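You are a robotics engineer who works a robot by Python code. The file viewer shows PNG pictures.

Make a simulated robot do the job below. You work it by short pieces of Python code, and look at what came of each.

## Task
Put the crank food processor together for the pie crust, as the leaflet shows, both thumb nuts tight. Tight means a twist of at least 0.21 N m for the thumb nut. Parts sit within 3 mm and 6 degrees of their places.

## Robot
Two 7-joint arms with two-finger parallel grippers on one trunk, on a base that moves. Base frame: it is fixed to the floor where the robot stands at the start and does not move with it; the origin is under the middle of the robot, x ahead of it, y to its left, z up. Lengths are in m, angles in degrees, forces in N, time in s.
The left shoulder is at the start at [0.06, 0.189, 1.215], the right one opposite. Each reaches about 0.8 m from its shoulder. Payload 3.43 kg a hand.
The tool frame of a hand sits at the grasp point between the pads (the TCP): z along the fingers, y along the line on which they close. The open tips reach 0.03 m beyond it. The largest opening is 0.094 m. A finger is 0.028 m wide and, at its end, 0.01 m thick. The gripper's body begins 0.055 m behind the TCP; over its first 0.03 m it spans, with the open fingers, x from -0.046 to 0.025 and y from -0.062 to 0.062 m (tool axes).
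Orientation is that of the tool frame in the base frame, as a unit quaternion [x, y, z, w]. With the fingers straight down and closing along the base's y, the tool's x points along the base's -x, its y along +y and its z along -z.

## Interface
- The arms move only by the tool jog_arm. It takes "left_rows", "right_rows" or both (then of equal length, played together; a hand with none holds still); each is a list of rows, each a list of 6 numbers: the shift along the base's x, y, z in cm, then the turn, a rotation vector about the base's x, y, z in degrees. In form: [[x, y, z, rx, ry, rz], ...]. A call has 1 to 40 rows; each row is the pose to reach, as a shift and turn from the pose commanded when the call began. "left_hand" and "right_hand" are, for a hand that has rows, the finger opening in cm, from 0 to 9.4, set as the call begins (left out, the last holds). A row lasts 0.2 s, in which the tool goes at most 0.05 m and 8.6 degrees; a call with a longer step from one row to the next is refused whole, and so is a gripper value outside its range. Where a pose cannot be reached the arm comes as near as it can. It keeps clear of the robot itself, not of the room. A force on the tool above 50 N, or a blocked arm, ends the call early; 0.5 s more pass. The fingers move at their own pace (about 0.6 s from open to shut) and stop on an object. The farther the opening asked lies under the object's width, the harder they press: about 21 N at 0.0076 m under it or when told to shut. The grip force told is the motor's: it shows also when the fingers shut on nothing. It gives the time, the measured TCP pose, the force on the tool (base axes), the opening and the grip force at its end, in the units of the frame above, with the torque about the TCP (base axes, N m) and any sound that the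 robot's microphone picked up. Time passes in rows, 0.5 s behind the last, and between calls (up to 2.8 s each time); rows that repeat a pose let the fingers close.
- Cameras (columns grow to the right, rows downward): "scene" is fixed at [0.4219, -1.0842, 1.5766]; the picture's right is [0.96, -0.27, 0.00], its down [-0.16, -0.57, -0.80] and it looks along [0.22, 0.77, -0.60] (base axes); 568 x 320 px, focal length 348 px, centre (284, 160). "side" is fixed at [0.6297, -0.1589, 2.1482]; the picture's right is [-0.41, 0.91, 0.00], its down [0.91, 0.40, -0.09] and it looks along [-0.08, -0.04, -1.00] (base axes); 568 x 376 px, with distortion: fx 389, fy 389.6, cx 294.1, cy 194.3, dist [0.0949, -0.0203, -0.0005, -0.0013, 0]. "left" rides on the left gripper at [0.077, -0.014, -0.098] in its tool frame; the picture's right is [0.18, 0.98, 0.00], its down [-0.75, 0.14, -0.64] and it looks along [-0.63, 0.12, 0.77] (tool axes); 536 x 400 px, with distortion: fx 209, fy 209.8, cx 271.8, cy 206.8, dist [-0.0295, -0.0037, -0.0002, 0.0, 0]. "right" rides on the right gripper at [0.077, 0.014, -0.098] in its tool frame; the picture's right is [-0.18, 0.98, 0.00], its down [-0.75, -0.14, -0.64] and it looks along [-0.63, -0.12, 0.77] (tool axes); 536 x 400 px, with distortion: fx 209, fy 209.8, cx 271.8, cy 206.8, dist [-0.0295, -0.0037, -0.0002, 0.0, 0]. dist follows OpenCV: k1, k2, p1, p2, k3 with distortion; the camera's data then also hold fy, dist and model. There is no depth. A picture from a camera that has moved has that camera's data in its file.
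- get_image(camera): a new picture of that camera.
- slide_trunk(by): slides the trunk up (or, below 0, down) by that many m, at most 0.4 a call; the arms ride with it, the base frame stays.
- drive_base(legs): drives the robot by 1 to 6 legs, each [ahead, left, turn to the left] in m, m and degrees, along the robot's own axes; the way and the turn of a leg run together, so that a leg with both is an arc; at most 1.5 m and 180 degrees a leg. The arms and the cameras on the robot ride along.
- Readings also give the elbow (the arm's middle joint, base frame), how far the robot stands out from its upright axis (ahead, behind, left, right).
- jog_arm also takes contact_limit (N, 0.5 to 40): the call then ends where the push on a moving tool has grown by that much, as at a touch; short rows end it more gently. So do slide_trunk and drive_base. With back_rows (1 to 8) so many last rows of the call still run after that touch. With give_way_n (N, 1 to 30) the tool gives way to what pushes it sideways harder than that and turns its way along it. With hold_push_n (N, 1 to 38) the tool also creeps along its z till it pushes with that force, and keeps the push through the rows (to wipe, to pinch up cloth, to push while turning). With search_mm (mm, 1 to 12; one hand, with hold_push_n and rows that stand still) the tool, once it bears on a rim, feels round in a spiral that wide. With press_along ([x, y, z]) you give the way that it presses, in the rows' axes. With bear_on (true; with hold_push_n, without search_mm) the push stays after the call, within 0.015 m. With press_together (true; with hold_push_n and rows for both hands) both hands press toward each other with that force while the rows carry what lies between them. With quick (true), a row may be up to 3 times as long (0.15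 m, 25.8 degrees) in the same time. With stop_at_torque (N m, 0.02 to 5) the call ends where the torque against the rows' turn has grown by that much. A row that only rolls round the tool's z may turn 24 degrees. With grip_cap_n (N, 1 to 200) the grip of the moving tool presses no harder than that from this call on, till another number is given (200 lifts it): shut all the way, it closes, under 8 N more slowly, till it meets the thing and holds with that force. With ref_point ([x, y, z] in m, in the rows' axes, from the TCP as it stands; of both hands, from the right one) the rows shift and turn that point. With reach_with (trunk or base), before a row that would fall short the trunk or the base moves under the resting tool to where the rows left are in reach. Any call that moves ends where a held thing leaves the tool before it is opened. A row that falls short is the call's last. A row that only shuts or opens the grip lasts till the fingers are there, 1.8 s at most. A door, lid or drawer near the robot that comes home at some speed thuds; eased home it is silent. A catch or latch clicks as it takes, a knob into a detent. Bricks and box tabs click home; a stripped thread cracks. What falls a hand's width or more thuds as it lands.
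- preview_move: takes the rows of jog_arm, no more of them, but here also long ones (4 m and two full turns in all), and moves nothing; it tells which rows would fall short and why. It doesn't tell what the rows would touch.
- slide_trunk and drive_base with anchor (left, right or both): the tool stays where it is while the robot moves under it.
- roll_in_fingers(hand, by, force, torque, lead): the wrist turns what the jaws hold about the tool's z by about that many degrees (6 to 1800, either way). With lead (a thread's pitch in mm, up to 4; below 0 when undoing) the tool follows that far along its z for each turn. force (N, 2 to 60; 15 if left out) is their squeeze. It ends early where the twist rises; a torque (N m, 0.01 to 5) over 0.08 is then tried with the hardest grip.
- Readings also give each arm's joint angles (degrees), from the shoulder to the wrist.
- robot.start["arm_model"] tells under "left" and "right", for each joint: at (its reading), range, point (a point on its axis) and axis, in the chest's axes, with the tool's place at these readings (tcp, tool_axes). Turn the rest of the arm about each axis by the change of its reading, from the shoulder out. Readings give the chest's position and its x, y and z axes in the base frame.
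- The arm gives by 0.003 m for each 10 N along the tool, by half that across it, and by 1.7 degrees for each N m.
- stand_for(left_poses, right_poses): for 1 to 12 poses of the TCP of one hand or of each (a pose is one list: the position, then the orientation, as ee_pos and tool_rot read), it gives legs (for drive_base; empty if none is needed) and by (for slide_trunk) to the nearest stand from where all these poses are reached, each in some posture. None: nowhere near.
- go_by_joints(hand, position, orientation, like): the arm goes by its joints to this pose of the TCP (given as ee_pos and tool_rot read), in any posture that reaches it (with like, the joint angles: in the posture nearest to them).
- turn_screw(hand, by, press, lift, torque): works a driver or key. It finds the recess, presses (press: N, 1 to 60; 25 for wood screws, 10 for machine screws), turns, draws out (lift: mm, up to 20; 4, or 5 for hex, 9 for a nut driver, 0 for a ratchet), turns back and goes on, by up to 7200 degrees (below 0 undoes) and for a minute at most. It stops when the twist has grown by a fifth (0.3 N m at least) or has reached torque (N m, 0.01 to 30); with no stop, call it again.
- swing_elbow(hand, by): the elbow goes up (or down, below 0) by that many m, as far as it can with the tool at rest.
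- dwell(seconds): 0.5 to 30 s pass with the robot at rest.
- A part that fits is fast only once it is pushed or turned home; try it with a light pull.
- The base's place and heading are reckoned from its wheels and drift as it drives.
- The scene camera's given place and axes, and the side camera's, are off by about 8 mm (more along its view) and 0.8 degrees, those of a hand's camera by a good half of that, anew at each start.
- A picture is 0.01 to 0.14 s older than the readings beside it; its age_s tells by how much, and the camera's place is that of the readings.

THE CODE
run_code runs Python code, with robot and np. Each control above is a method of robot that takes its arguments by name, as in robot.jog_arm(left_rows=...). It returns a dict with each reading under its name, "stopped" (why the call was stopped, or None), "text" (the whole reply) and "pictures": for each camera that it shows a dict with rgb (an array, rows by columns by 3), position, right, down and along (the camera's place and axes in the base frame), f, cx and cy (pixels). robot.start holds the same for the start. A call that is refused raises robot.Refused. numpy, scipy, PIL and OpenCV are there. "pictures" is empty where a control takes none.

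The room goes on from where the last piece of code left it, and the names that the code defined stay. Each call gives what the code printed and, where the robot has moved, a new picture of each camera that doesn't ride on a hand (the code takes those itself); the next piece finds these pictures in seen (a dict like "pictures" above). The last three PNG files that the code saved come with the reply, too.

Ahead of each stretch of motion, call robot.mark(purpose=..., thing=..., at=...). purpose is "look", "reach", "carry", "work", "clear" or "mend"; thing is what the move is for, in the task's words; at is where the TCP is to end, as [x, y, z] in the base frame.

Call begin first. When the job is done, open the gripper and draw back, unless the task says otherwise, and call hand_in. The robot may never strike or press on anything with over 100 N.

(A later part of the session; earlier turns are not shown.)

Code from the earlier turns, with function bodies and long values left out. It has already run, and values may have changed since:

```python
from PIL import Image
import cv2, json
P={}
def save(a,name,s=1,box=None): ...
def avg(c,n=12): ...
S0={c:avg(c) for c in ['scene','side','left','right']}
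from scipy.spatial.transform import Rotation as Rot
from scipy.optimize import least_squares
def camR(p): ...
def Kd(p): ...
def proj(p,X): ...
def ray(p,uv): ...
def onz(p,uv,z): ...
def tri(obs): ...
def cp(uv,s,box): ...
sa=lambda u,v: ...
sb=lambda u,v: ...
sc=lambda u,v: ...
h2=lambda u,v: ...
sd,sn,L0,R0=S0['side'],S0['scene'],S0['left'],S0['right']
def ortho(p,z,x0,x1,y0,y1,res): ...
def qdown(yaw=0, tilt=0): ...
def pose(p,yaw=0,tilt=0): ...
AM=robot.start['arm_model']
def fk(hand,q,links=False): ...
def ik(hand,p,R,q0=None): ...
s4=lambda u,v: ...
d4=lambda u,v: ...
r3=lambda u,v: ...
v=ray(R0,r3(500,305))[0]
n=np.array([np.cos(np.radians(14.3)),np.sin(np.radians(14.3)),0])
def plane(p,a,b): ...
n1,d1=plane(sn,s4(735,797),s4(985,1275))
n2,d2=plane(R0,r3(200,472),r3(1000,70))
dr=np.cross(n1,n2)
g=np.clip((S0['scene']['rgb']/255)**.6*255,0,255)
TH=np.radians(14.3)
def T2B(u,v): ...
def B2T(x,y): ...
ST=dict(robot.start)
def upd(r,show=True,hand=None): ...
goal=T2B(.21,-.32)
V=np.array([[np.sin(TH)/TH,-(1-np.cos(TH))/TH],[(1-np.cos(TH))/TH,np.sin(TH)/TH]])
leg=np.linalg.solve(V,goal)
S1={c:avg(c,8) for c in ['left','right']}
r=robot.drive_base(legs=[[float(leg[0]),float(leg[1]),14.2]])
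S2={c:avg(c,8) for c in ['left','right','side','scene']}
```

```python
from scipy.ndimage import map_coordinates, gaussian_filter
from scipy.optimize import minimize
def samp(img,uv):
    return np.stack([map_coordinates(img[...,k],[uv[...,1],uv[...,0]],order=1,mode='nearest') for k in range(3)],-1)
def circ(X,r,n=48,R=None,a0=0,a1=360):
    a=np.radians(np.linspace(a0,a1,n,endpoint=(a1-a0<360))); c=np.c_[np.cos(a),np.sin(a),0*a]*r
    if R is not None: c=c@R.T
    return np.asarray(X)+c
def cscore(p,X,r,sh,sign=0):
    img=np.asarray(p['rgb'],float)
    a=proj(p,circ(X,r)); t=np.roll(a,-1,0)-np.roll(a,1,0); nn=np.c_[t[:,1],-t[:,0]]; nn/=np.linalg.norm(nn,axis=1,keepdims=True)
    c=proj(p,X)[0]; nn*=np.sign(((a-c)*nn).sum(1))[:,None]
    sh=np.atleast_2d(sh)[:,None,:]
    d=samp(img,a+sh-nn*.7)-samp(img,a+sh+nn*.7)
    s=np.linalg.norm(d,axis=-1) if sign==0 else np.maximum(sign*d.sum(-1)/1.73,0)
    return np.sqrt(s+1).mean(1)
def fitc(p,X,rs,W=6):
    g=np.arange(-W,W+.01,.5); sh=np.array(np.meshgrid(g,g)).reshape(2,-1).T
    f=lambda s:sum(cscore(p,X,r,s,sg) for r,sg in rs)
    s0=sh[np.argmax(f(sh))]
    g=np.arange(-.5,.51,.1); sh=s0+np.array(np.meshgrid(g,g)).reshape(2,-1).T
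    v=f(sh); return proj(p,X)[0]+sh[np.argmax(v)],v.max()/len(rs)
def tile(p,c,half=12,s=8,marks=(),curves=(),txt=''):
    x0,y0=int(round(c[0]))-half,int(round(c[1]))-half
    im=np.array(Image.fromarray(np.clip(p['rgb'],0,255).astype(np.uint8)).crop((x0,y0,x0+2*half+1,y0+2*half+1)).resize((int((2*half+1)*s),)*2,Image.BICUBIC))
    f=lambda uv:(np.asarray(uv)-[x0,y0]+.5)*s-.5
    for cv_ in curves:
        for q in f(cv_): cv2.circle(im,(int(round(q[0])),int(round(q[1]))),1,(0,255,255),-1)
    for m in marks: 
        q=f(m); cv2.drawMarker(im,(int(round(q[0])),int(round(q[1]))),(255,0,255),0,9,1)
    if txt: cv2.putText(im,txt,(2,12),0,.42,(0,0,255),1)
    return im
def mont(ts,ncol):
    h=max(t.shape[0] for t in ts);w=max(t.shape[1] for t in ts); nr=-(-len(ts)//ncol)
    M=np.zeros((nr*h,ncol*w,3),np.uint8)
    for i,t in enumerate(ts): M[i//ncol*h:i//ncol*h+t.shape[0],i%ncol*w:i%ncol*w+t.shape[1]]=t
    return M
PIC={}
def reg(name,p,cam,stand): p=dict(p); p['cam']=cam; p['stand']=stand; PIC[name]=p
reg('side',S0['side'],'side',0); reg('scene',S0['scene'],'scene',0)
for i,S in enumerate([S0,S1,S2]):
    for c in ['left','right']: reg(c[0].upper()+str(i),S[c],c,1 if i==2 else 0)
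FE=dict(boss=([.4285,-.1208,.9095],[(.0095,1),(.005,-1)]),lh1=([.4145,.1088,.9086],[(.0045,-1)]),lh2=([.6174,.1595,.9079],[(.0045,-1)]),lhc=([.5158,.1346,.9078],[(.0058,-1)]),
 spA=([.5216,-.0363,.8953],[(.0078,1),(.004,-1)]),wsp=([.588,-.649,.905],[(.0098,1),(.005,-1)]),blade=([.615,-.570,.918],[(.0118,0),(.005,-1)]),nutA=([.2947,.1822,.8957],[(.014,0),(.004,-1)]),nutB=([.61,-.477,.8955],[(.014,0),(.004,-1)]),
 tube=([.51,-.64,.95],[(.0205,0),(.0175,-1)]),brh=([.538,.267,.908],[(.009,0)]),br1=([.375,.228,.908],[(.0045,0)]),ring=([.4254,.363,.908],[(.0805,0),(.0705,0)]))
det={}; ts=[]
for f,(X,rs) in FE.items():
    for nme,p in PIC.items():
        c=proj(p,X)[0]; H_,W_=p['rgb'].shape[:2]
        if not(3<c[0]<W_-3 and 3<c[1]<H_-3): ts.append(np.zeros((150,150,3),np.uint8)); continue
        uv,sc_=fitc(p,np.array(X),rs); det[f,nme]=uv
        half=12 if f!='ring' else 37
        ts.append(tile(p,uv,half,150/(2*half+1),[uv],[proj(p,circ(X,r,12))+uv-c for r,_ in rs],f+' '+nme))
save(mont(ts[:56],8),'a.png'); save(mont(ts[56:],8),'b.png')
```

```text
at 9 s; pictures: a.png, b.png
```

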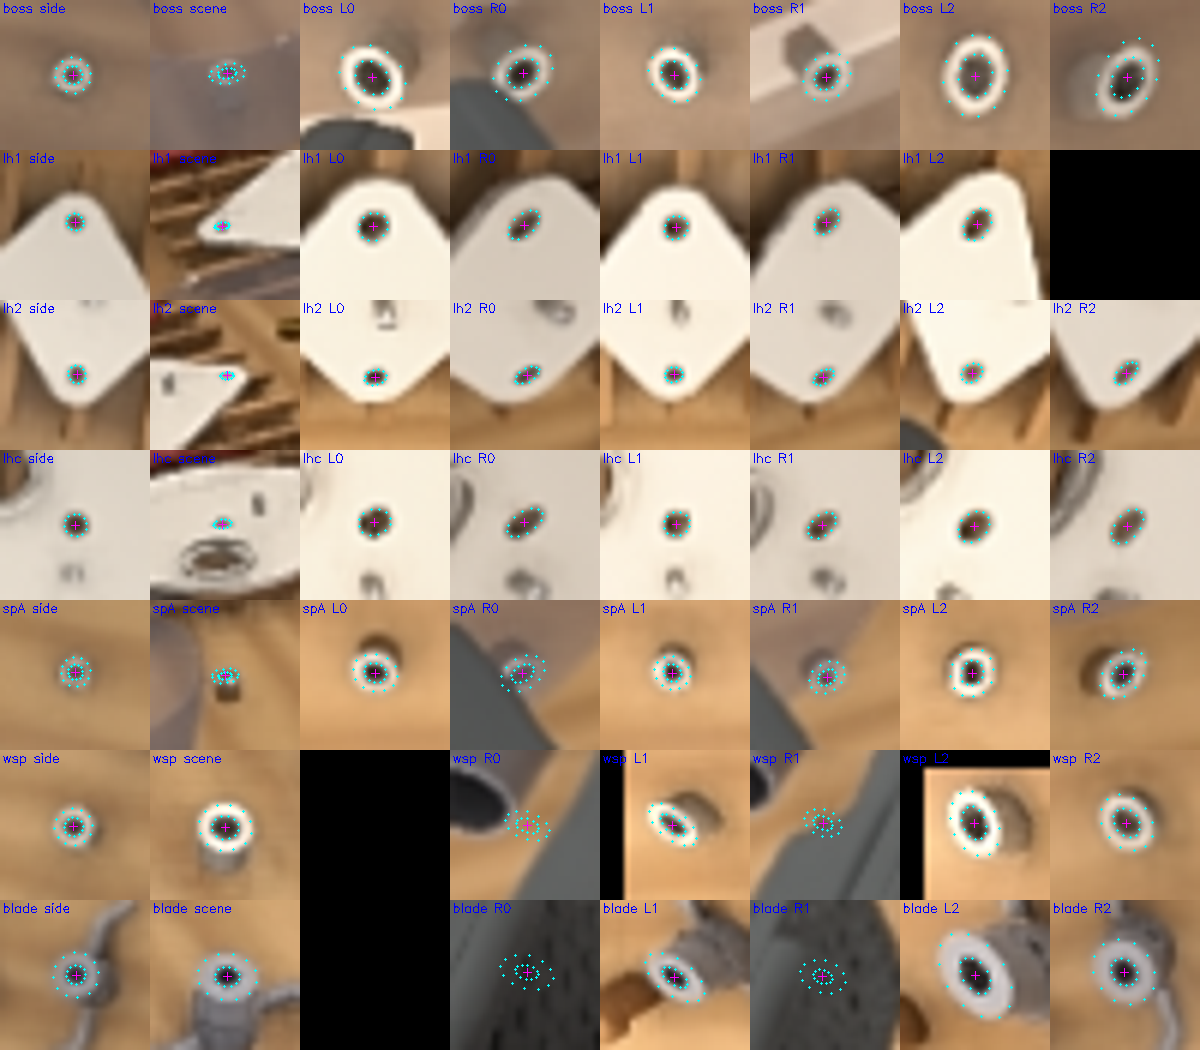

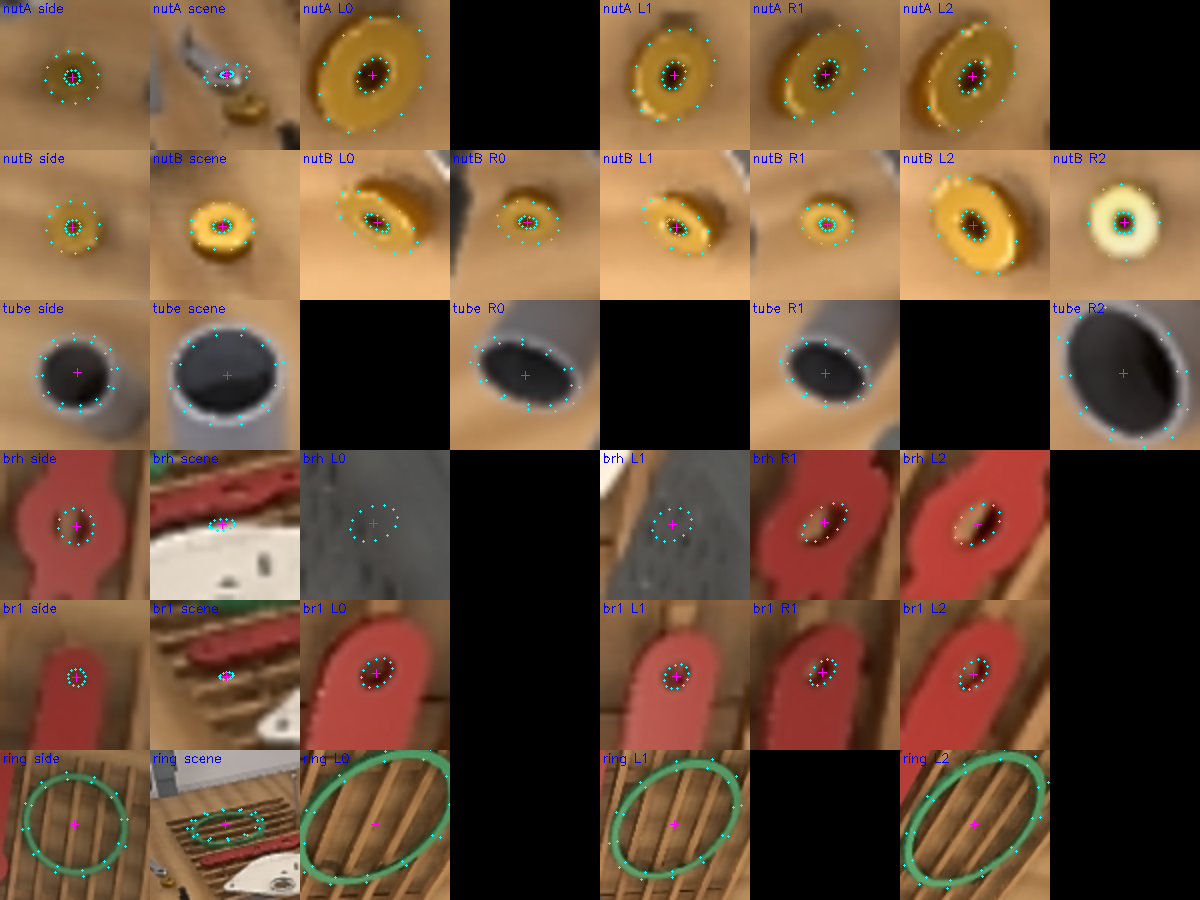

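```python
bad=[('spA','R0'),('spA','R1'),('wsp','R0'),('wsp','R1'),('blade','R0'),('blade','R1'),('nutA','scene'),('brh','scene'),('brh','L0'),('brh','L1'),('br1','scene')]+[k for k in det if k[0]=='ring']
OBS={k:v for k,v in det.items() if k not in bad}
FX={f:np.array(FE[f][0],float) for f in FE if f!='ring'}
CAL={c:np.zeros(6) for c in ['side','scene','left','right']}; STD={0:np.zeros(3),1:np.zeros(3)}; PN={}
CUR=1  # the frame of this stand is the working frame
def fixp(p,cal=None,std=None,pn=None):
    cal=(CAL[p['cam']] if cal is None else cal)
    if pn is not None: cal=cal+pn
    R=camR(p); pos=p['position']+R.T@cal[:3]; R=Rot.from_rotvec(cal[3:]).as_matrix()@R
    s=STD[p['stand']] if std is None else std
    Rz=Rot.from_euler('z',s[2]).as_matrix(); c0=np.array([.2,-.2,0])
    pos=Rz@(pos-c0)+c0+[s[0],s[1],0]; R=R@Rz.T
    q=dict(p); q.update(position=pos,right=R[0],down=R[1],along=R[2]); return q
FIXOBS=[]  # (cam, tool point, uv, sigma px)
ZPRI={}; XPRI={}
def BA(verbose=True):
    fs=sorted({k[0] for k in OBS}); cams=list(CAL); ps=sorted({k[1] for k in OBS}); hp=[k for k in ps if PIC[k]['cam'] in('left','right')]
    sts=[s for s in STD if s!=CUR]
    x0=np.r_[np.concatenate([FX[f] for f in fs]),np.concatenate([CAL[c] for c in cams]),np.concatenate([STD[s] for s in sts]),np.zeros(6*len(hp))]
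    byp={k:[f for f in fs if (f,k) in OBS] for k in ps}
    def un(x):
        i=3*len(fs); F=dict(zip(fs,x[:i].reshape(-1,3))); C=dict(zip(cams,x[i:i+24].reshape(-1,6))); i+=24
        S=dict(zip(sts,x[i:i+3*len(sts)].reshape(-1,3))); S[CUR]=np.zeros(3); i+=3*len(sts)
        return F,C,S,dict(zip(hp,x[i:].reshape(-1,6)))
    def res(x,detail=False):
        F,C,S,N=un(x); r=[]; D={}
        for k in ps:
            p=PIC[k]; q=fixp(p,C[p['cam']],S[p['stand']],N.get(k))
            e=proj(q,np.array([F[f] for f in byp[k]]))-np.array([OBS[f,k] for f in byp[k]]); r.append(e.ravel()/.3); D[k]=dict(zip(byp[k],e))
        if detail: return D
        for c in cams:
            s=np.array([.005,.005,.008,.008,.008,.008])*(1 if c in('side','scene') else .6); r.append(C[c]/s)
        for s in sts: r.append(S[s]/[.005,.005,.01])
        for k in hp: r.append(N[k]/[.0003,.0003,.0003,.001,.001,.001])
        for f,(z,s) in ZPRI.items():
            if f in F: r.append([(F[f][2]-z)/s])
        for f,(X,s) in XPRI.items():
            if f in F: r.append((F[f]-X)/s)
        return np.concatenate(r)
    s=least_squares(res,x0,x_scale=.001,loss='soft_l1',f_scale=2.)
    F,C,S,N=un(s.x); FX.update(F); CAL.update(C); STD.update(S); PN.update(N)
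    cov=np.linalg.inv(s.jac.T@s.jac); Fs,Cs,Ss,_=un(np.sqrt(np.diag(cov)))
    if verbose:
        D=res(s.x,True)
        print('rms',np.sqrt(np.mean([e@e/2 for k in D for e in D[k].values()])),'big',[(f,k,np.round(e,1)) for k in D for f,e in D[k].items() if np.linalg.norm(e)>.9])
        for c in cams: print(c,np.round(C[c][:3]*1e3,1),np.round(np.degrees(C[c][3:]),2),'+-',np.round(Cs[c][:3]*1e3,1),np.round(np.degrees(Cs[c][3:]),2))
        print('stands',S)
        for f in fs: print(f,F[f],np.round(Fs[f]*1e3,1))
BA()
def G(k): return fixp(PIC[k],pn=PN.get(k))
ts=[]
for k in ['side','scene','L1','L2','R2','R1']:
    p=G(k); c=proj(p,[.71,-.116,.95])[0]; ts.append(tile(p,c,62,4))
save(mont(ts,3),'a.png')
```

```text
rms 0.12810396541276378 big []
side [-0.9  2.6 -3.8] [ 0.15 -0.27  0.06] +- [4.1 4.5 3.9] [0.23 0.19 0.17]
scene [-1.8 -0.9 10.7] [-0.01 -0.1  -0.2 ] +- [3.7 3.8 5.3] [0.2  0.19 0.25]
left [0.6 2.5 2.7] [-0.4  -0.09 -0.05] +- [2.3 2.4 3.2] [0.16 0.15 0.15]
right [-3.4 -2.5 -2.9] [-0.4  -0.28 -0.06] +- [2.4 2.3 3.1] [0.16 0.17 0.15]
stands {0: array([ 0.0004, -0.0012, -0.0022]), 1: array([0., 0., 0.])}
blade [ 0.6178 -0.5697  0.9152] [2.8 2.8 3.7]
boss [ 0.4304 -0.1183  0.9056] [3.  2.8 3.4]
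br1 [0.3775 0.2346 0.9022] [3.4 3.5 4. ]
brh [0.541  0.2773 0.8986] [3.4 3.8 4.3]
lh1 [0.417  0.115  0.9021] [3.2 3.2 3.7]
lh2 [0.6212 0.1654 0.902 ] [3.2 3.3 3.8]
lhc [0.519  0.1402 0.9017] [3.2 3.3 3.7]
nutA [0.2981 0.1879 0.8937] [3.4 3.4 4. ]
nutB [ 0.6127 -0.475   0.8951] [2.8 2.8 3.6]
spA [ 0.5248 -0.0327  0.8946] [3.  2.9 3.6]
tube [ 0.5128 -0.6406  0.9414] [2.9 2.9 3.5]
wsp [ 0.591  -0.6493  0.8952] [2.9 3.  3.8]
at 9 s; pictures: a.png
```

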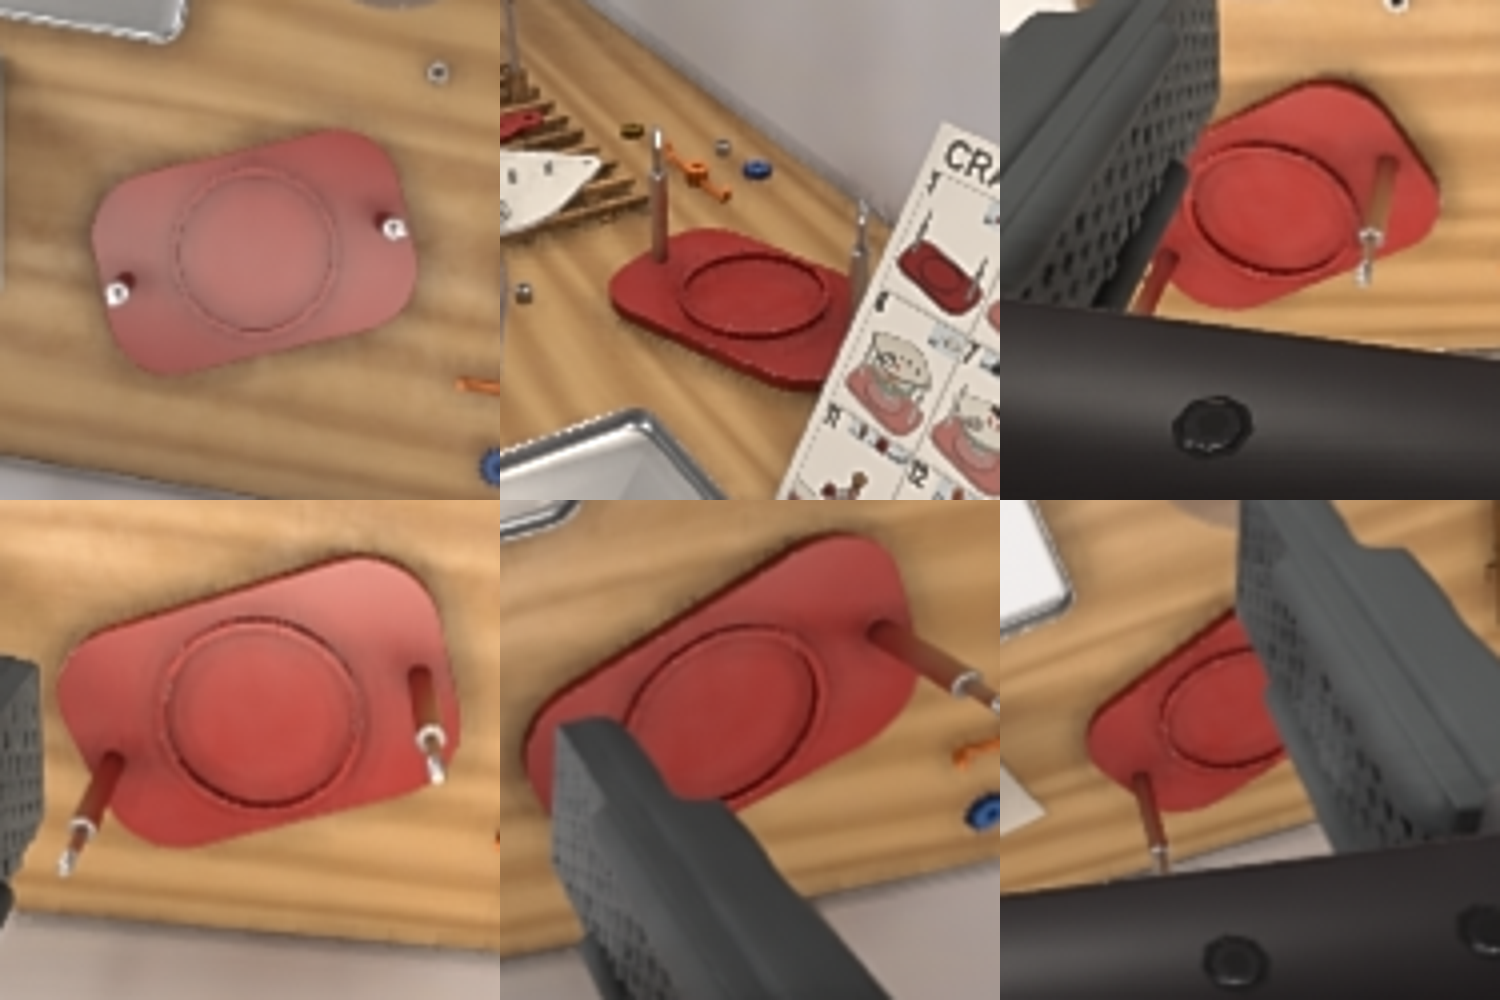

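```python
def toolR(st,h): return Rot.from_quat(st[h+'_tool_rot']).as_matrix()
def toolcam(h,cal=None):
    # camera of hand h in its tool frame
    p=dict(PIC[h[0].upper()+'2']); Rt=TR2[h]; t=TP2[h]; R=camR(p)@Rt
    p.update(position=Rt.T@(p['position']-t),right=R[0],down=R[1],along=R[2],stand=CUR)
    return p
TR2={h:toolR(ST,h) for h in ['left','right']}; TP2={h:np.array(ST[h+'_ee_pos']) for h in ['left','right']}
ts=[]
for h in ['left','right']:
    p=toolcam(h); print(p['position'],camR(p)); p=fixp(p)
    p['rgb']=np.clip((p['rgb']/255)**.6*255,0,255)
    for s in [-1,1]:
        pts=np.array([[x,s*y,z] for x in [-.014,.014] for y in [.047] for z in np.arange(-.03,.0301,.005)]+[[x,s*.047,.03] for x in np.arange(-.014,.0141,.002)]+[[.014,s*y,.03] for y in np.arange(.047,.0571,.002)])
        ts.append(tile(p,proj(p,[0,s*.052,.0])[0],55,6,[],[proj(p,pts)]))
save(mont(ts,2),'a.png')
```

```text
[ 0.0763 -0.015  -0.0973] [[ 0.1869  0.9824 -0.001 ]
 [-0.7543  0.1428 -0.6408]
 [-0.6294  0.1205  0.7677]]
[ 0.0766  0.0113 -0.099 ] [[-0.1833  0.9831  0.002 ]
 [-0.7533 -0.1391 -0.6428]
 [-0.6316 -0.1193  0.766 ]]
at 9 s; pictures: a.png
```

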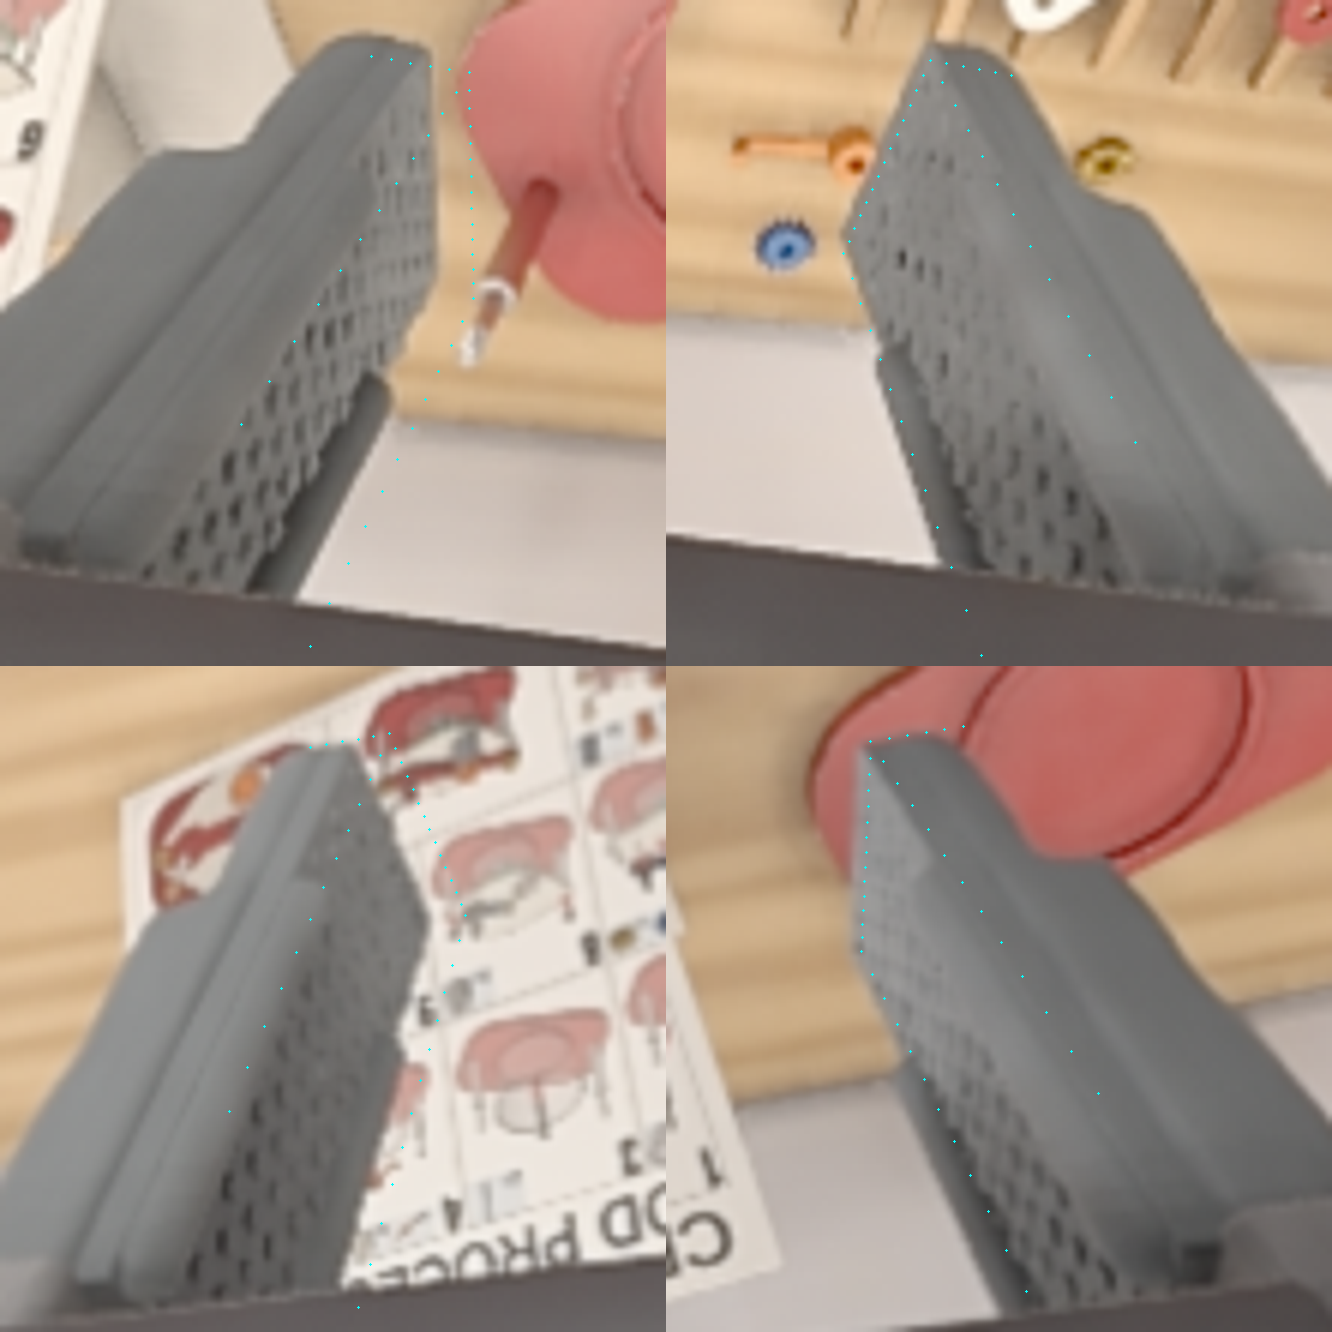

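```python
r=robot.get_image(camera='right'); print(r.keys()); print(r['text'])
for h in ['left','right']:
    p=S0[h]; Rt=toolR(robot.start,h); print(Rt.T@(p['position']-robot.start[h+'_ee_pos']),camR(p)@Rt)
    print(P[h]['position'],S0[h]['position'])
for i in range(3): print(robot.get_image(camera='right')['pictures']['right']['position'])
print(S2['right']['position'])
pv=robot.preview_move(right_rows=[[0,0,-1,0,0,0]]); print(pv)
ts=[]
for k in ['L2','R2']:
    p=dict(PIC[k]); p['rgb']=np.clip((p['rgb']/255)**.6*255,0,255)
    for c in ([(190,160),(342,185)] if k=='L2' else [(205,195),(352,170)]): ts.append(tile(p,c,32,10)); print(k,c)
save(mont(ts,2),'a.png')
```

```text
dict_keys(['stopped', 'text', 'taken', 'pictures'])
taken
[ 0.0753 -0.0134 -0.0975] [[ 0.1832  0.9831 -0.0016]
 [-0.7542  0.1395 -0.6417]
 [-0.6306  0.1187  0.767 ]]
[0.274  0.0036 1.2785] [0.274  0.0036 1.2785]
[ 0.0772  0.0135 -0.0976] [[-0.1849  0.9828 -0.0003]
 [-0.7516 -0.1416 -0.6443]
 [-0.6332 -0.1189  0.7648]]
[ 0.2301 -0.2639  1.2977] [ 0.2301 -0.2639  1.2977]
[ 0.4787 -0.4187  1.4286]
[ 0.4787 -0.4187  1.4286]
[ 0.4787 -0.4187  1.4286]
[ 0.4787 -0.4187  1.4286]
{'stopped': None, 'text': 'every row is in reach', 'every row is in reach': '', 'pictures': {}}
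L2 (190, 160)
L2 (342, 185)
R2 (205, 195)
R2 (352, 170)
at 9 s; pictures: scene, side, a.png
```

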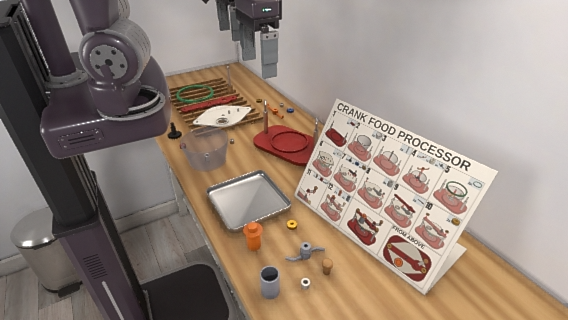

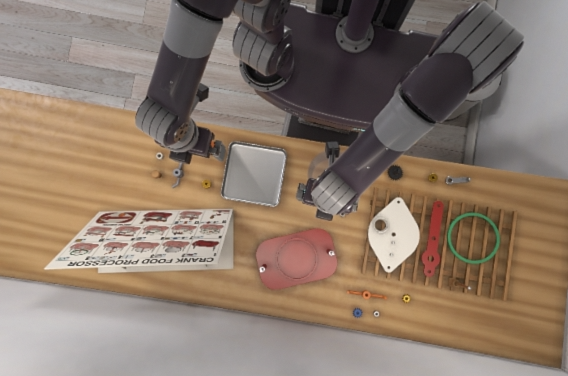

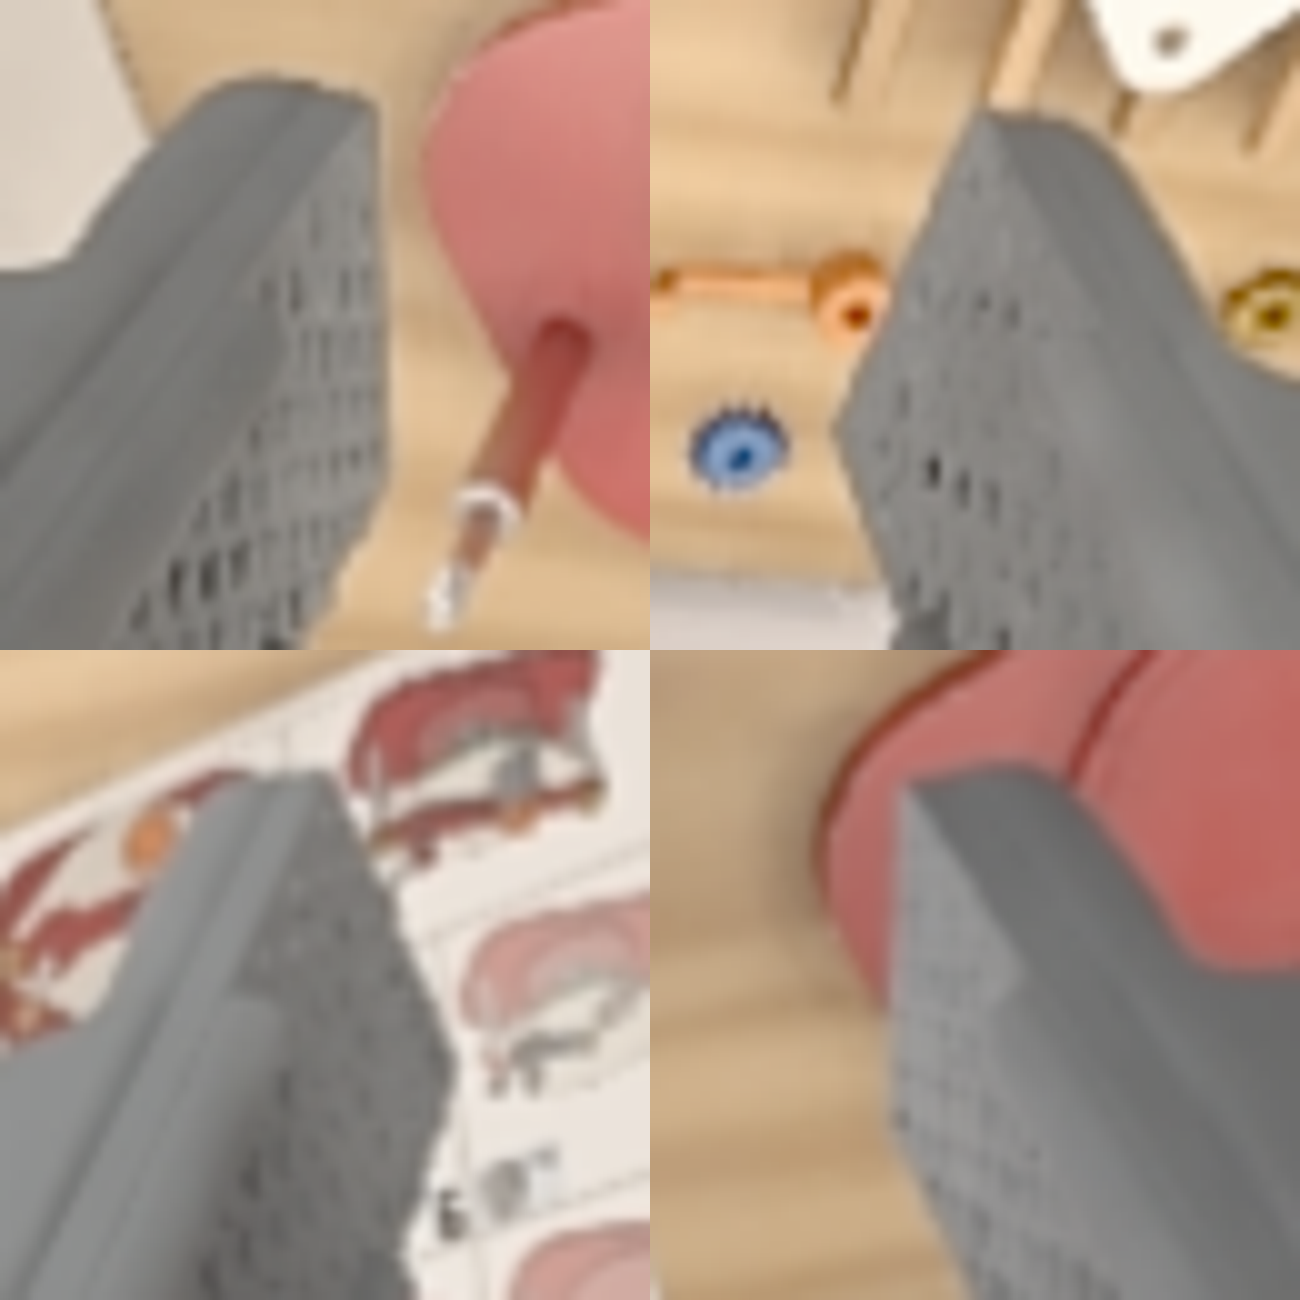

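```python
def nomcam(h):
    s=1 if h=='left' else -1; a=np.radians(10.66)*s; c5,s5=np.cos(np.radians(50)),np.sin(np.radians(50))
    rt=np.array([np.sin(a),np.cos(a),0]); f=np.array([-np.cos(a),np.sin(a),0])
    al=f*c5+np.array([0,0,s5]); dn=np.cross(al,rt)
    p=dict(PIC[h[0].upper()+'2']); p.update(position=np.array([.0767,-s*.0143,-.098]),right=rt,down=dn,along=al,stand=CUR); return p
NOM={h:nomcam(h) for h in ['left','right']}
print(camR(NOM['left']))
def tcp_of(p):
    n_=NOM[p['cam']]; R=camR(p).T@camR(n_); return p['position']-R@n_['position'],R
GP=np.array([.014,.047,.03, .02,-.057,.025,.048])  # finger half width, half opening, tip z; screws x,z,y1,y2
def gpts(g): return np.array([[g[0],-g[1],g[2]],[-g[0],-g[1],g[2]],[g[0],g[1],g[2]],[-g[0],g[1],g[2]],[g[3],-g[6],g[4]],[g[3],-g[5],g[4]],[g[3],g[5],g[4]],[g[3],g[6],g[4]]])
h25=lambda u,v:cp((u,v),2.5,(0,0))
GUV=dict(left=np.array([(195.3,137.7),(196.7,175.7),(342.5,163.3),(327.8,195.7),h25(301,623),h25(488,646),h25(893,690),h25(1036,703)]),
 right=np.array([(205.5,174.5),(218.5,204.5),(344.3,150.5),(343.3,186),h25(372,733),h25(502,721),h25(859,684),h25(1021,665)]))
def BA(verbose=True,show=None):
    global GP
    fs=sorted({k[0] for k in OBS}); cams=list(CAL); ps=sorted({k[1] for k in OBS}); hp=[k for k in ps if PIC[k]['cam'] in('left','right')]
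    sts=[s for s in STD if s!=CUR]
    x0=np.r_[np.concatenate([FX[f] for f in fs]),np.concatenate([CAL[c] for c in cams]),np.concatenate([STD[s] for s in sts]),np.concatenate([PN.get(k,np.zeros(6)) for k in hp]),GP]
    byp={k:[f for f in fs if (f,k) in OBS] for k in ps}
    def un(x):
        i=3*len(fs); F=dict(zip(fs,x[:i].reshape(-1,3))); C=dict(zip(cams,x[i:i+24].reshape(-1,6))); i+=24
        S=dict(zip(sts,x[i:i+3*len(sts)].reshape(-1,3))); S[CUR]=np.zeros(3); i+=3*len(sts)
        return F,C,S,dict(zip(hp,x[i:-7].reshape(-1,6))),x[-7:]
    cache={}
    def res(x,detail=False):
        F,C,S,N,g=un(x); r=[]; D={}
        for k in ps:
            p=PIC[k]; Xs=np.array([F[f] for f in byp[k]]); key=(C[p['cam']].tobytes(),S[p['stand']].tobytes(),N[k].tobytes() if k in N else 0,Xs.tobytes())
            if (k,key) not in cache:
                q=fixp(p,C[p['cam']],S[p['stand']],N.get(k))
                cache[k,key]=proj(q,Xs)-np.array([OBS[f,k] for f in byp[k]])
            e=cache[k,key]; r.append(e.ravel()/.3); D[k]=dict(zip(byp[k],e))
        for h in GUV:
            e=proj(fixp(NOM[h],C[h]),gpts(g))-GUV[h]; r.append(e.ravel()/.5); D[h]=dict(enumerate(e))
        if detail: return D
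        r.append((g-[.014,.047,.03,.02,-.057,.025,.048])/[.001,.0005,.0007,.01,.01,.01,.01])
        for c in cams:
            s=np.array([.005,.005,.008,.008,.008,.008])*(1 if c in('side','scene') else .6); r.append(C[c]/s)
        for s in sts: r.append(S[s]/[.005,.005,.01])
        for k in hp: r.append(N[k]/[.0004,.0004,.0004,.0015,.0015,.0015])
        for f,(z,s) in ZPRI.items():
            if f in F: r.append([(F[f][2]-z)/s])
        for f,(X,s) in XPRI.items():
            if f in F: r.append((F[f]-X)/s)
        return np.concatenate(r)
    s=least_squares(res,x0,x_scale=.001,loss='soft_l1',f_scale=2.,max_nfev=25)
    F,C,S,N,GP=un(s.x); FX.update(F); CAL.update(C); STD.update(S); PN.update(N)
    cov=np.linalg.inv(s.jac.T@s.jac); Fs,Cs,Ss,_,_=un(np.sqrt(np.diag(cov)))
    if verbose:
        D=res(s.x,True)
        print('rms',np.sqrt(np.mean([e@e/2 for k in D for e in D[k].values()])),'big',[(f,k,np.round(e,1)) for k in D for f,e in D[k].items() if np.linalg.norm(e)>.9])
        for c in cams: print(c,np.round(C[c][:3]*1e3,1),np.round(np.degrees(C[c][3:]),2),'+-',np.round(Cs[c][:3]*1e3,1),np.round(np.degrees(Cs[c][3:]),2))
        print('stands',S,'grip',GP)
        print('pose noise',np.std([N[k] for k in hp],0)*1e3)
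        for f in (show or fs): print(f,F[f],np.round(Fs[f]*1e3,1))
BA()
def fit3(ks,X,r,sign=0,free=(0,1,2,3),rng=.004,extra=()):
    ps=[G(k) if isinstance(k,str) else k for k in ks]
    def f(d):
        v=np.zeros(4); v[list(free)]=d*1e-3
        return -sum(cscore(p,np.array(X)+v[:3],r+v[3],[0,0],sign)[0] for p in ps)
    best=None; rs=np.random.RandomState(0)
    c=[np.zeros(len(free))]+[rs.uniform(-1,1,len(free))*rng*1e3 for _ in range(250)]
    c.sort(key=f)
    for d in c[:4]:
        s=minimize(f,d,method='Nelder-Mead',options=dict(xatol=.03,fatol=1e-3,initial_simplex=d+np.r_[np.zeros((1,len(free))),np.eye(len(free))*.7]))
        if best is None or s.fun<best.fun: best=s
    v=np.zeros(4); v[list(free)]=best.x*1e-3
    return np.array(X)+v[:3],r+v[3]
b=FX['boss']
rim=fit3(['side','scene','L0','L1','R0','R1'],[b[0],b[1],.955],.0745,rng=.006); bot=fit3(['side','L0','L1','R0','R1','L2'],[b[0],b[1],.882],.058,rng=.004)
rg=fit3(['side','scene','L1','L2','R2'],[.713,-.112,.90],.062,rng=.005)
print(rim,bot,rg)
ts=[]
for k in ['side','scene','L0','R1','L2','R2']:
    p=G(k); c=proj(p,b)[0]; ts.append(tile(p,c,55,4.5,[],[proj(p,circ(*rim)),proj(p,circ(*bot))]))
save(mont(ts,3),'a.png')
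ts=[]
for k in ['side','scene','L1','L2','R2','R1']:
    p=G(k); c=proj(p,rg[0])[0]; ts.append(tile(p,c,35,7,[],[proj(p,circ(*rg,24))]))
save(mont(ts,3),'b.png')
```

```text
[[ 0.185   0.9827  0.    ]
 [-0.7528  0.1417 -0.6428]
 [-0.6317  0.1189  0.766 ]]
rms 0.14524274663019315 big []
side [-0.8  4.1 -5.7] [ 0.27 -0.21  0.  ] +- [4.  4.8 2.5] [0.22 0.17 0.12]
scene [1.1 1.9 6.8] [ 0.04 -0.19 -0.23] +- [3.3 3.4 4.2] [0.18 0.17 0.22]
left [2.1 3.8 7.9] [-0.51 -0.04 -0.11] +- [0.2 0.6 1.5] [0.14 0.09 0.08]
right [-3.5 -2.6  0.4] [-0.4  -0.27 -0.11] +- [0.2 0.6 1.6] [0.14 0.09 0.08]
stands {0: array([-0.0007,  0.0002, -0.0023]), 1: array([0., 0., 0.])} grip [ 0.0136  0.0474  0.0299  0.0233 -0.0621  0.0218  0.0399]
pose noise [0.0648 0.1113 0.1667 0.4307 0.3838 0.6288]
blade [ 0.6208 -0.5705  0.9093] [1.5 1.2 2.3]
boss [ 0.4327 -0.1161  0.8999] [1.4 0.9 2. ]
br1 [0.3801 0.2387 0.8968] [1.6 1.8 2.6]
brh [0.5444 0.2814 0.8931] [1.7 2.2 3. ]
lh1 [0.4196 0.1185 0.8966] [1.5 1.4 2.3]
lh2 [0.6248 0.1688 0.8966] [1.7 1.6 2.4]
lhc [0.5221 0.1436 0.8963] [1.5 1.5 2.3]
nutA [0.3002 0.1919 0.8883] [1.6 1.6 2.6]
nutB [ 0.6157 -0.4751  0.8891] [1.5 1.  2.3]
spA [ 0.5277 -0.03    0.8889] [1.4 1.1 2.2]
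tube [ 0.5149 -0.6418  0.9359] [1.5 1.3 2.2]
wsp [ 0.5937 -0.6506  0.8891] [1.6 1.3 2.5]
(array([ 0.4337, -0.1157,  0.9607]), np.float64(0.07477092412796157)) (array([ 0.4325, -0.1159,  0.8788]), np.float64(0.057615949908070216)) (array([ 0.7171, -0.11  ,  0.8992]), np.float64(0.06354693812285074))
at 9 s; pictures: a.png, b.png
```

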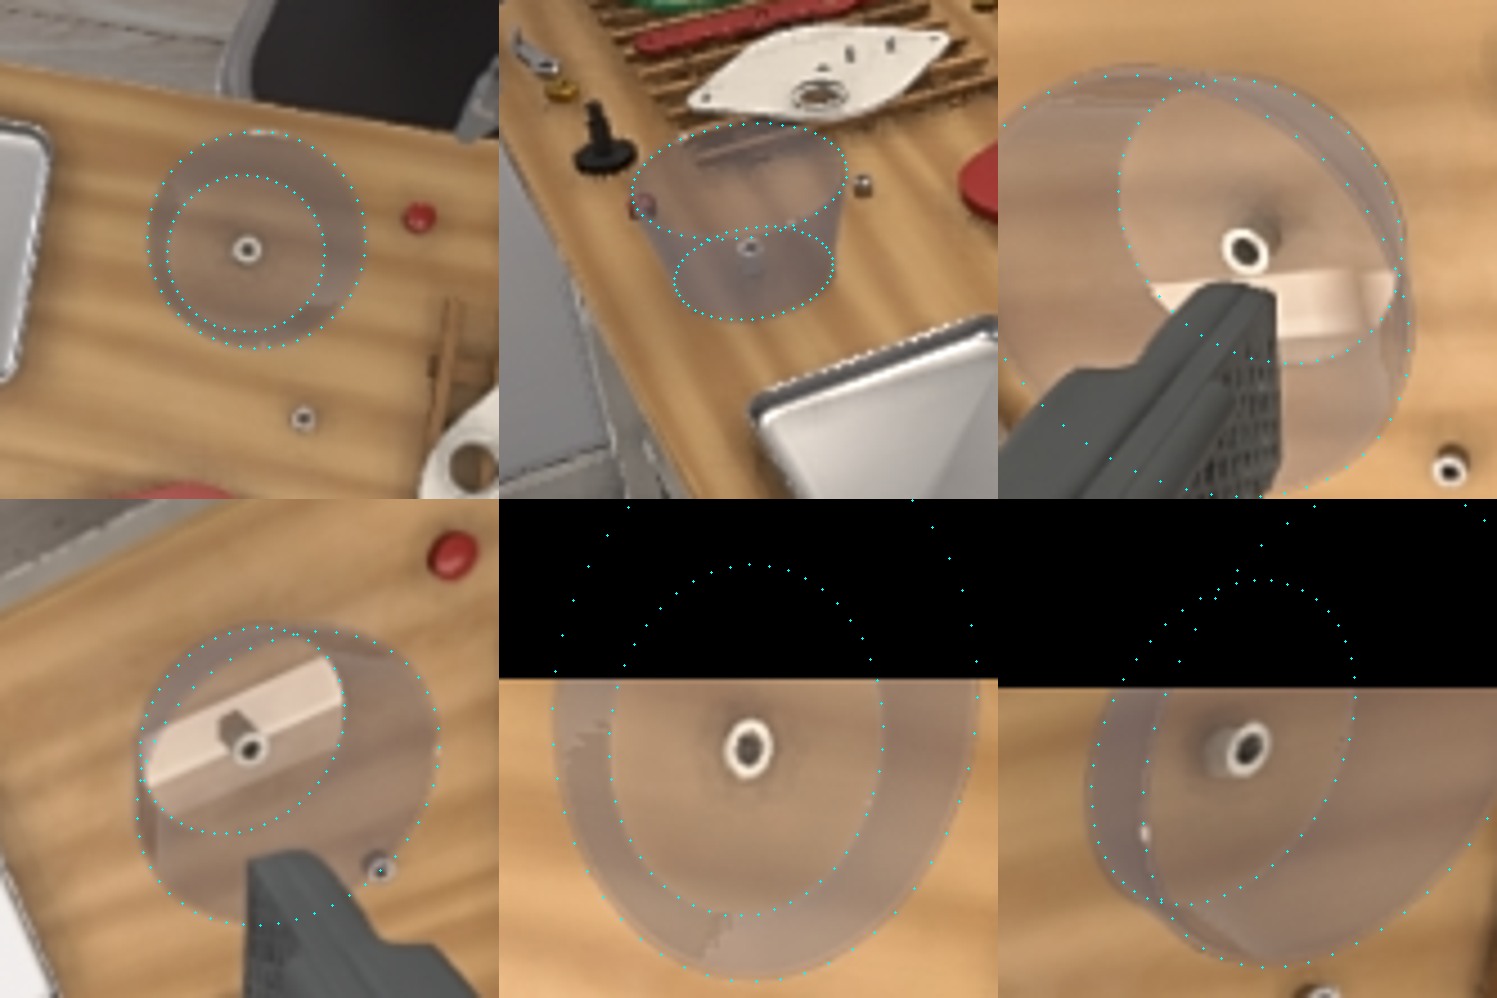

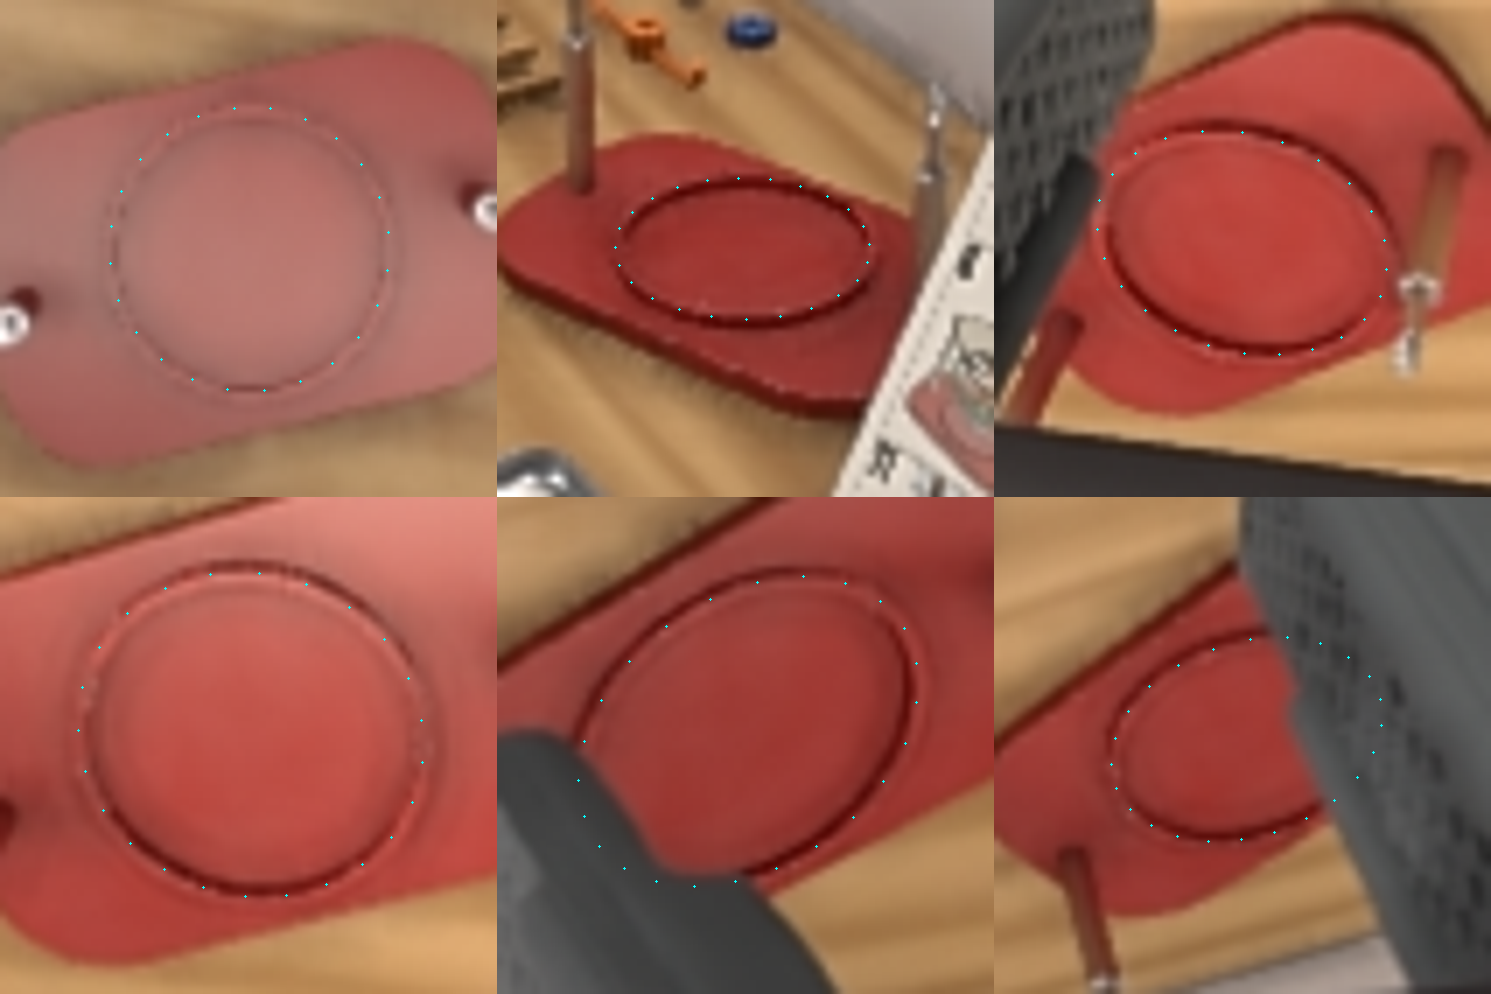

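```python
from scipy.spatial.transform import Slerp
Q0=Rot.from_quat([0,1,0,0])
def ori(yaw=0,tilt=0,roll=0): return Rot.from_euler('z',yaw,degrees=True)*Rot.from_euler('y',-tilt,degrees=True)*Rot.from_euler('x',roll,degrees=True)*Q0
def now(h):
    p=dict(robot.get_image(camera=h)['pictures'][h]); p['cam']=h
    t,R=tcp_of(p); return t,Rot.from_matrix(R)
def snap(h,name=None,n=8):
    p=avg(h,n); p['cam']=h; p['stand']=CUR
    if name: PIC[name]=p
    return fixp(p)
def dense(start,wps,blend=.04):
    Ps=[np.array(start[0],float)]+[np.array(w[0],float) for w in wps]; Rs=[start[1]]
    for w in wps: Rs.append(w[1] if len(w)>1 and w[1] is not None else Rs[-1])
    L=[max(np.linalg.norm(Ps[i+1]-Ps[i]),(Rs[i+1]*Rs[i].inv()).magnitude()*.33,1e-6) for i in range(len(wps))]
    S=np.r_[0,np.cumsum(L)]; sl=Slerp(S,Rot.concatenate(Rs)); Ps=np.array(Ps)
    lin=lambda s:np.array([np.interp(s,S,Ps[:,k]) for k in range(3)])
    def at(s):
        s=min(max(s,0),S[-1]); p=lin(s)
        for i in range(1,len(S)-1):
            b=min(blend,L[i-1]*.5,L[i]*.5)
            if abs(s-S[i])<b:
                t=(s-S[i]+b)/(2*b); p=(1-t)**2*lin(S[i]-b)+2*t*(1-t)*Ps[i]+t*t*lin(S[i]+b)
        return p,sl(s)
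    return at,S[-1]
def prof(n):
    v=np.ones(n); 
    if n>=3: v[0]=.5; v[-1]=.45
    if n>=6: v[0]=.4; v[1]=.8; v[-1]=.25; v[-2]=.6; v[-3]=.9
    return np.cumsum(v)/v.sum(),v.sum()
def mkrows(paths,step=.044,blend=.04,starts=None):
    D={}; st={}
    for h,w in paths.items(): st[h]=(starts or {}).get(h) or now(h); D[h]=dense(st[h],w,blend)
    Lm=max(d[1] for d in D.values()); n=1
    while Lm/prof(n)[1]>step: n+=1
    out={}
    for h,(at,L) in D.items():
        rows=[]
        for f in prof(n)[0]:
            p,R=at(f*L); rv=(R*st[h][1].inv()).as_rotvec(degrees=True)
            rows.append([float(round(x,3)) for x in np.r_[(p-st[h][0])*100,rv]])
        out[h+'_rows']=rows
    return out
def preview(**paths):
    r=robot.preview_move(**mkrows(paths)); print(r['text']); return r
def rep(r,hs):
    upd(r,False)
    for h in hs:
        t,R=now(h); M=R.as_matrix()
        print(h,'tcp',t,'read',np.round((np.array(r[h+'_ee_pos'])-t)*1e3,1),'yaw %.1f'%np.degrees(np.arctan2(-M[0,1],M[1,1])),'z',np.round(M[:,2],3),'F',r[h+'_ft_force'],'T',r[h+'_wrist_torque'],'w',r[h+'_width'],'g',r[h+'_gripper_force'],'q',r[h+'_joint angles'])
    if r['stopped']: print('STOPPED:',r['stopped'])
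    ex={k:v for k,v in r.items() if k not in robot.start and k!='stops so far' and not(r['stopped'] and str(v) in r['stopped'])}
    if ex: print(ex)
    return r
def move(left=None,right=None,lw=None,rw=None,step=.044,blend=.04,**kw):
    paths={h:w for h,w in(('left',left),('right',right)) if w}
    a=mkrows(paths,step,blend)
    if lw is not None: a['left_hand']=lw
    if rw is not None: a['right_hand']=rw
    return rep(robot.jog_arm(**a,**kw),list(paths))
def grip(h,w,n=1,**kw):
    return rep(robot.jog_arm(**{h+'_rows':[[0]*6]*n,h+'_hand':w},**kw),[h])
sh,e=tri([(G('side'),sa(1016,947)),(G('scene'),sc(616,110)),(G('L2'),h25(1137,476))]); print(sh,e)
BC=np.array([.433,-.116]); phi=np.radians(-80); rh=np.array([np.cos(phi),np.sin(phi)])
Rb=ori(10,0,12); pb=np.r_[BC+rh*.0728,.955]; zb=Rb.as_matrix()[:,2]; print(pb,zb)
preview(right=[(pb-zb*.16+[.04,-.03,0],None),(pb-zb*.065,Rb),(pb,Rb)],left=[(sh+[0,0,.15],ori(25)),(sh+[0,0,.06],ori(25))])
ts=[tile(G(k),proj(G(k),sh-[0,0,.06])[0],30,8) for k in ['side','scene','L2']]
save(mont(ts,3),'a.png')
```

```text
[0.5848 0.368  1.0045] [array([-0.4, -0. ]), array([-0.4,  0.4]), array([0.3, 1. ])]
[ 0.4456 -0.1877  0.955 ] [-0.0361  0.2048 -0.9781]
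right hand would fall short: row 11, 12, 13, 14, 15, 16 (row 11: the arm would meet the robot's body; short by 0.03 m and 3.0 degrees; another posture of the arm reaches the last pose; with reach_with the robot looks for a place from which the rows are in reach)
at 9 s; pictures: scene, side, a.png
```

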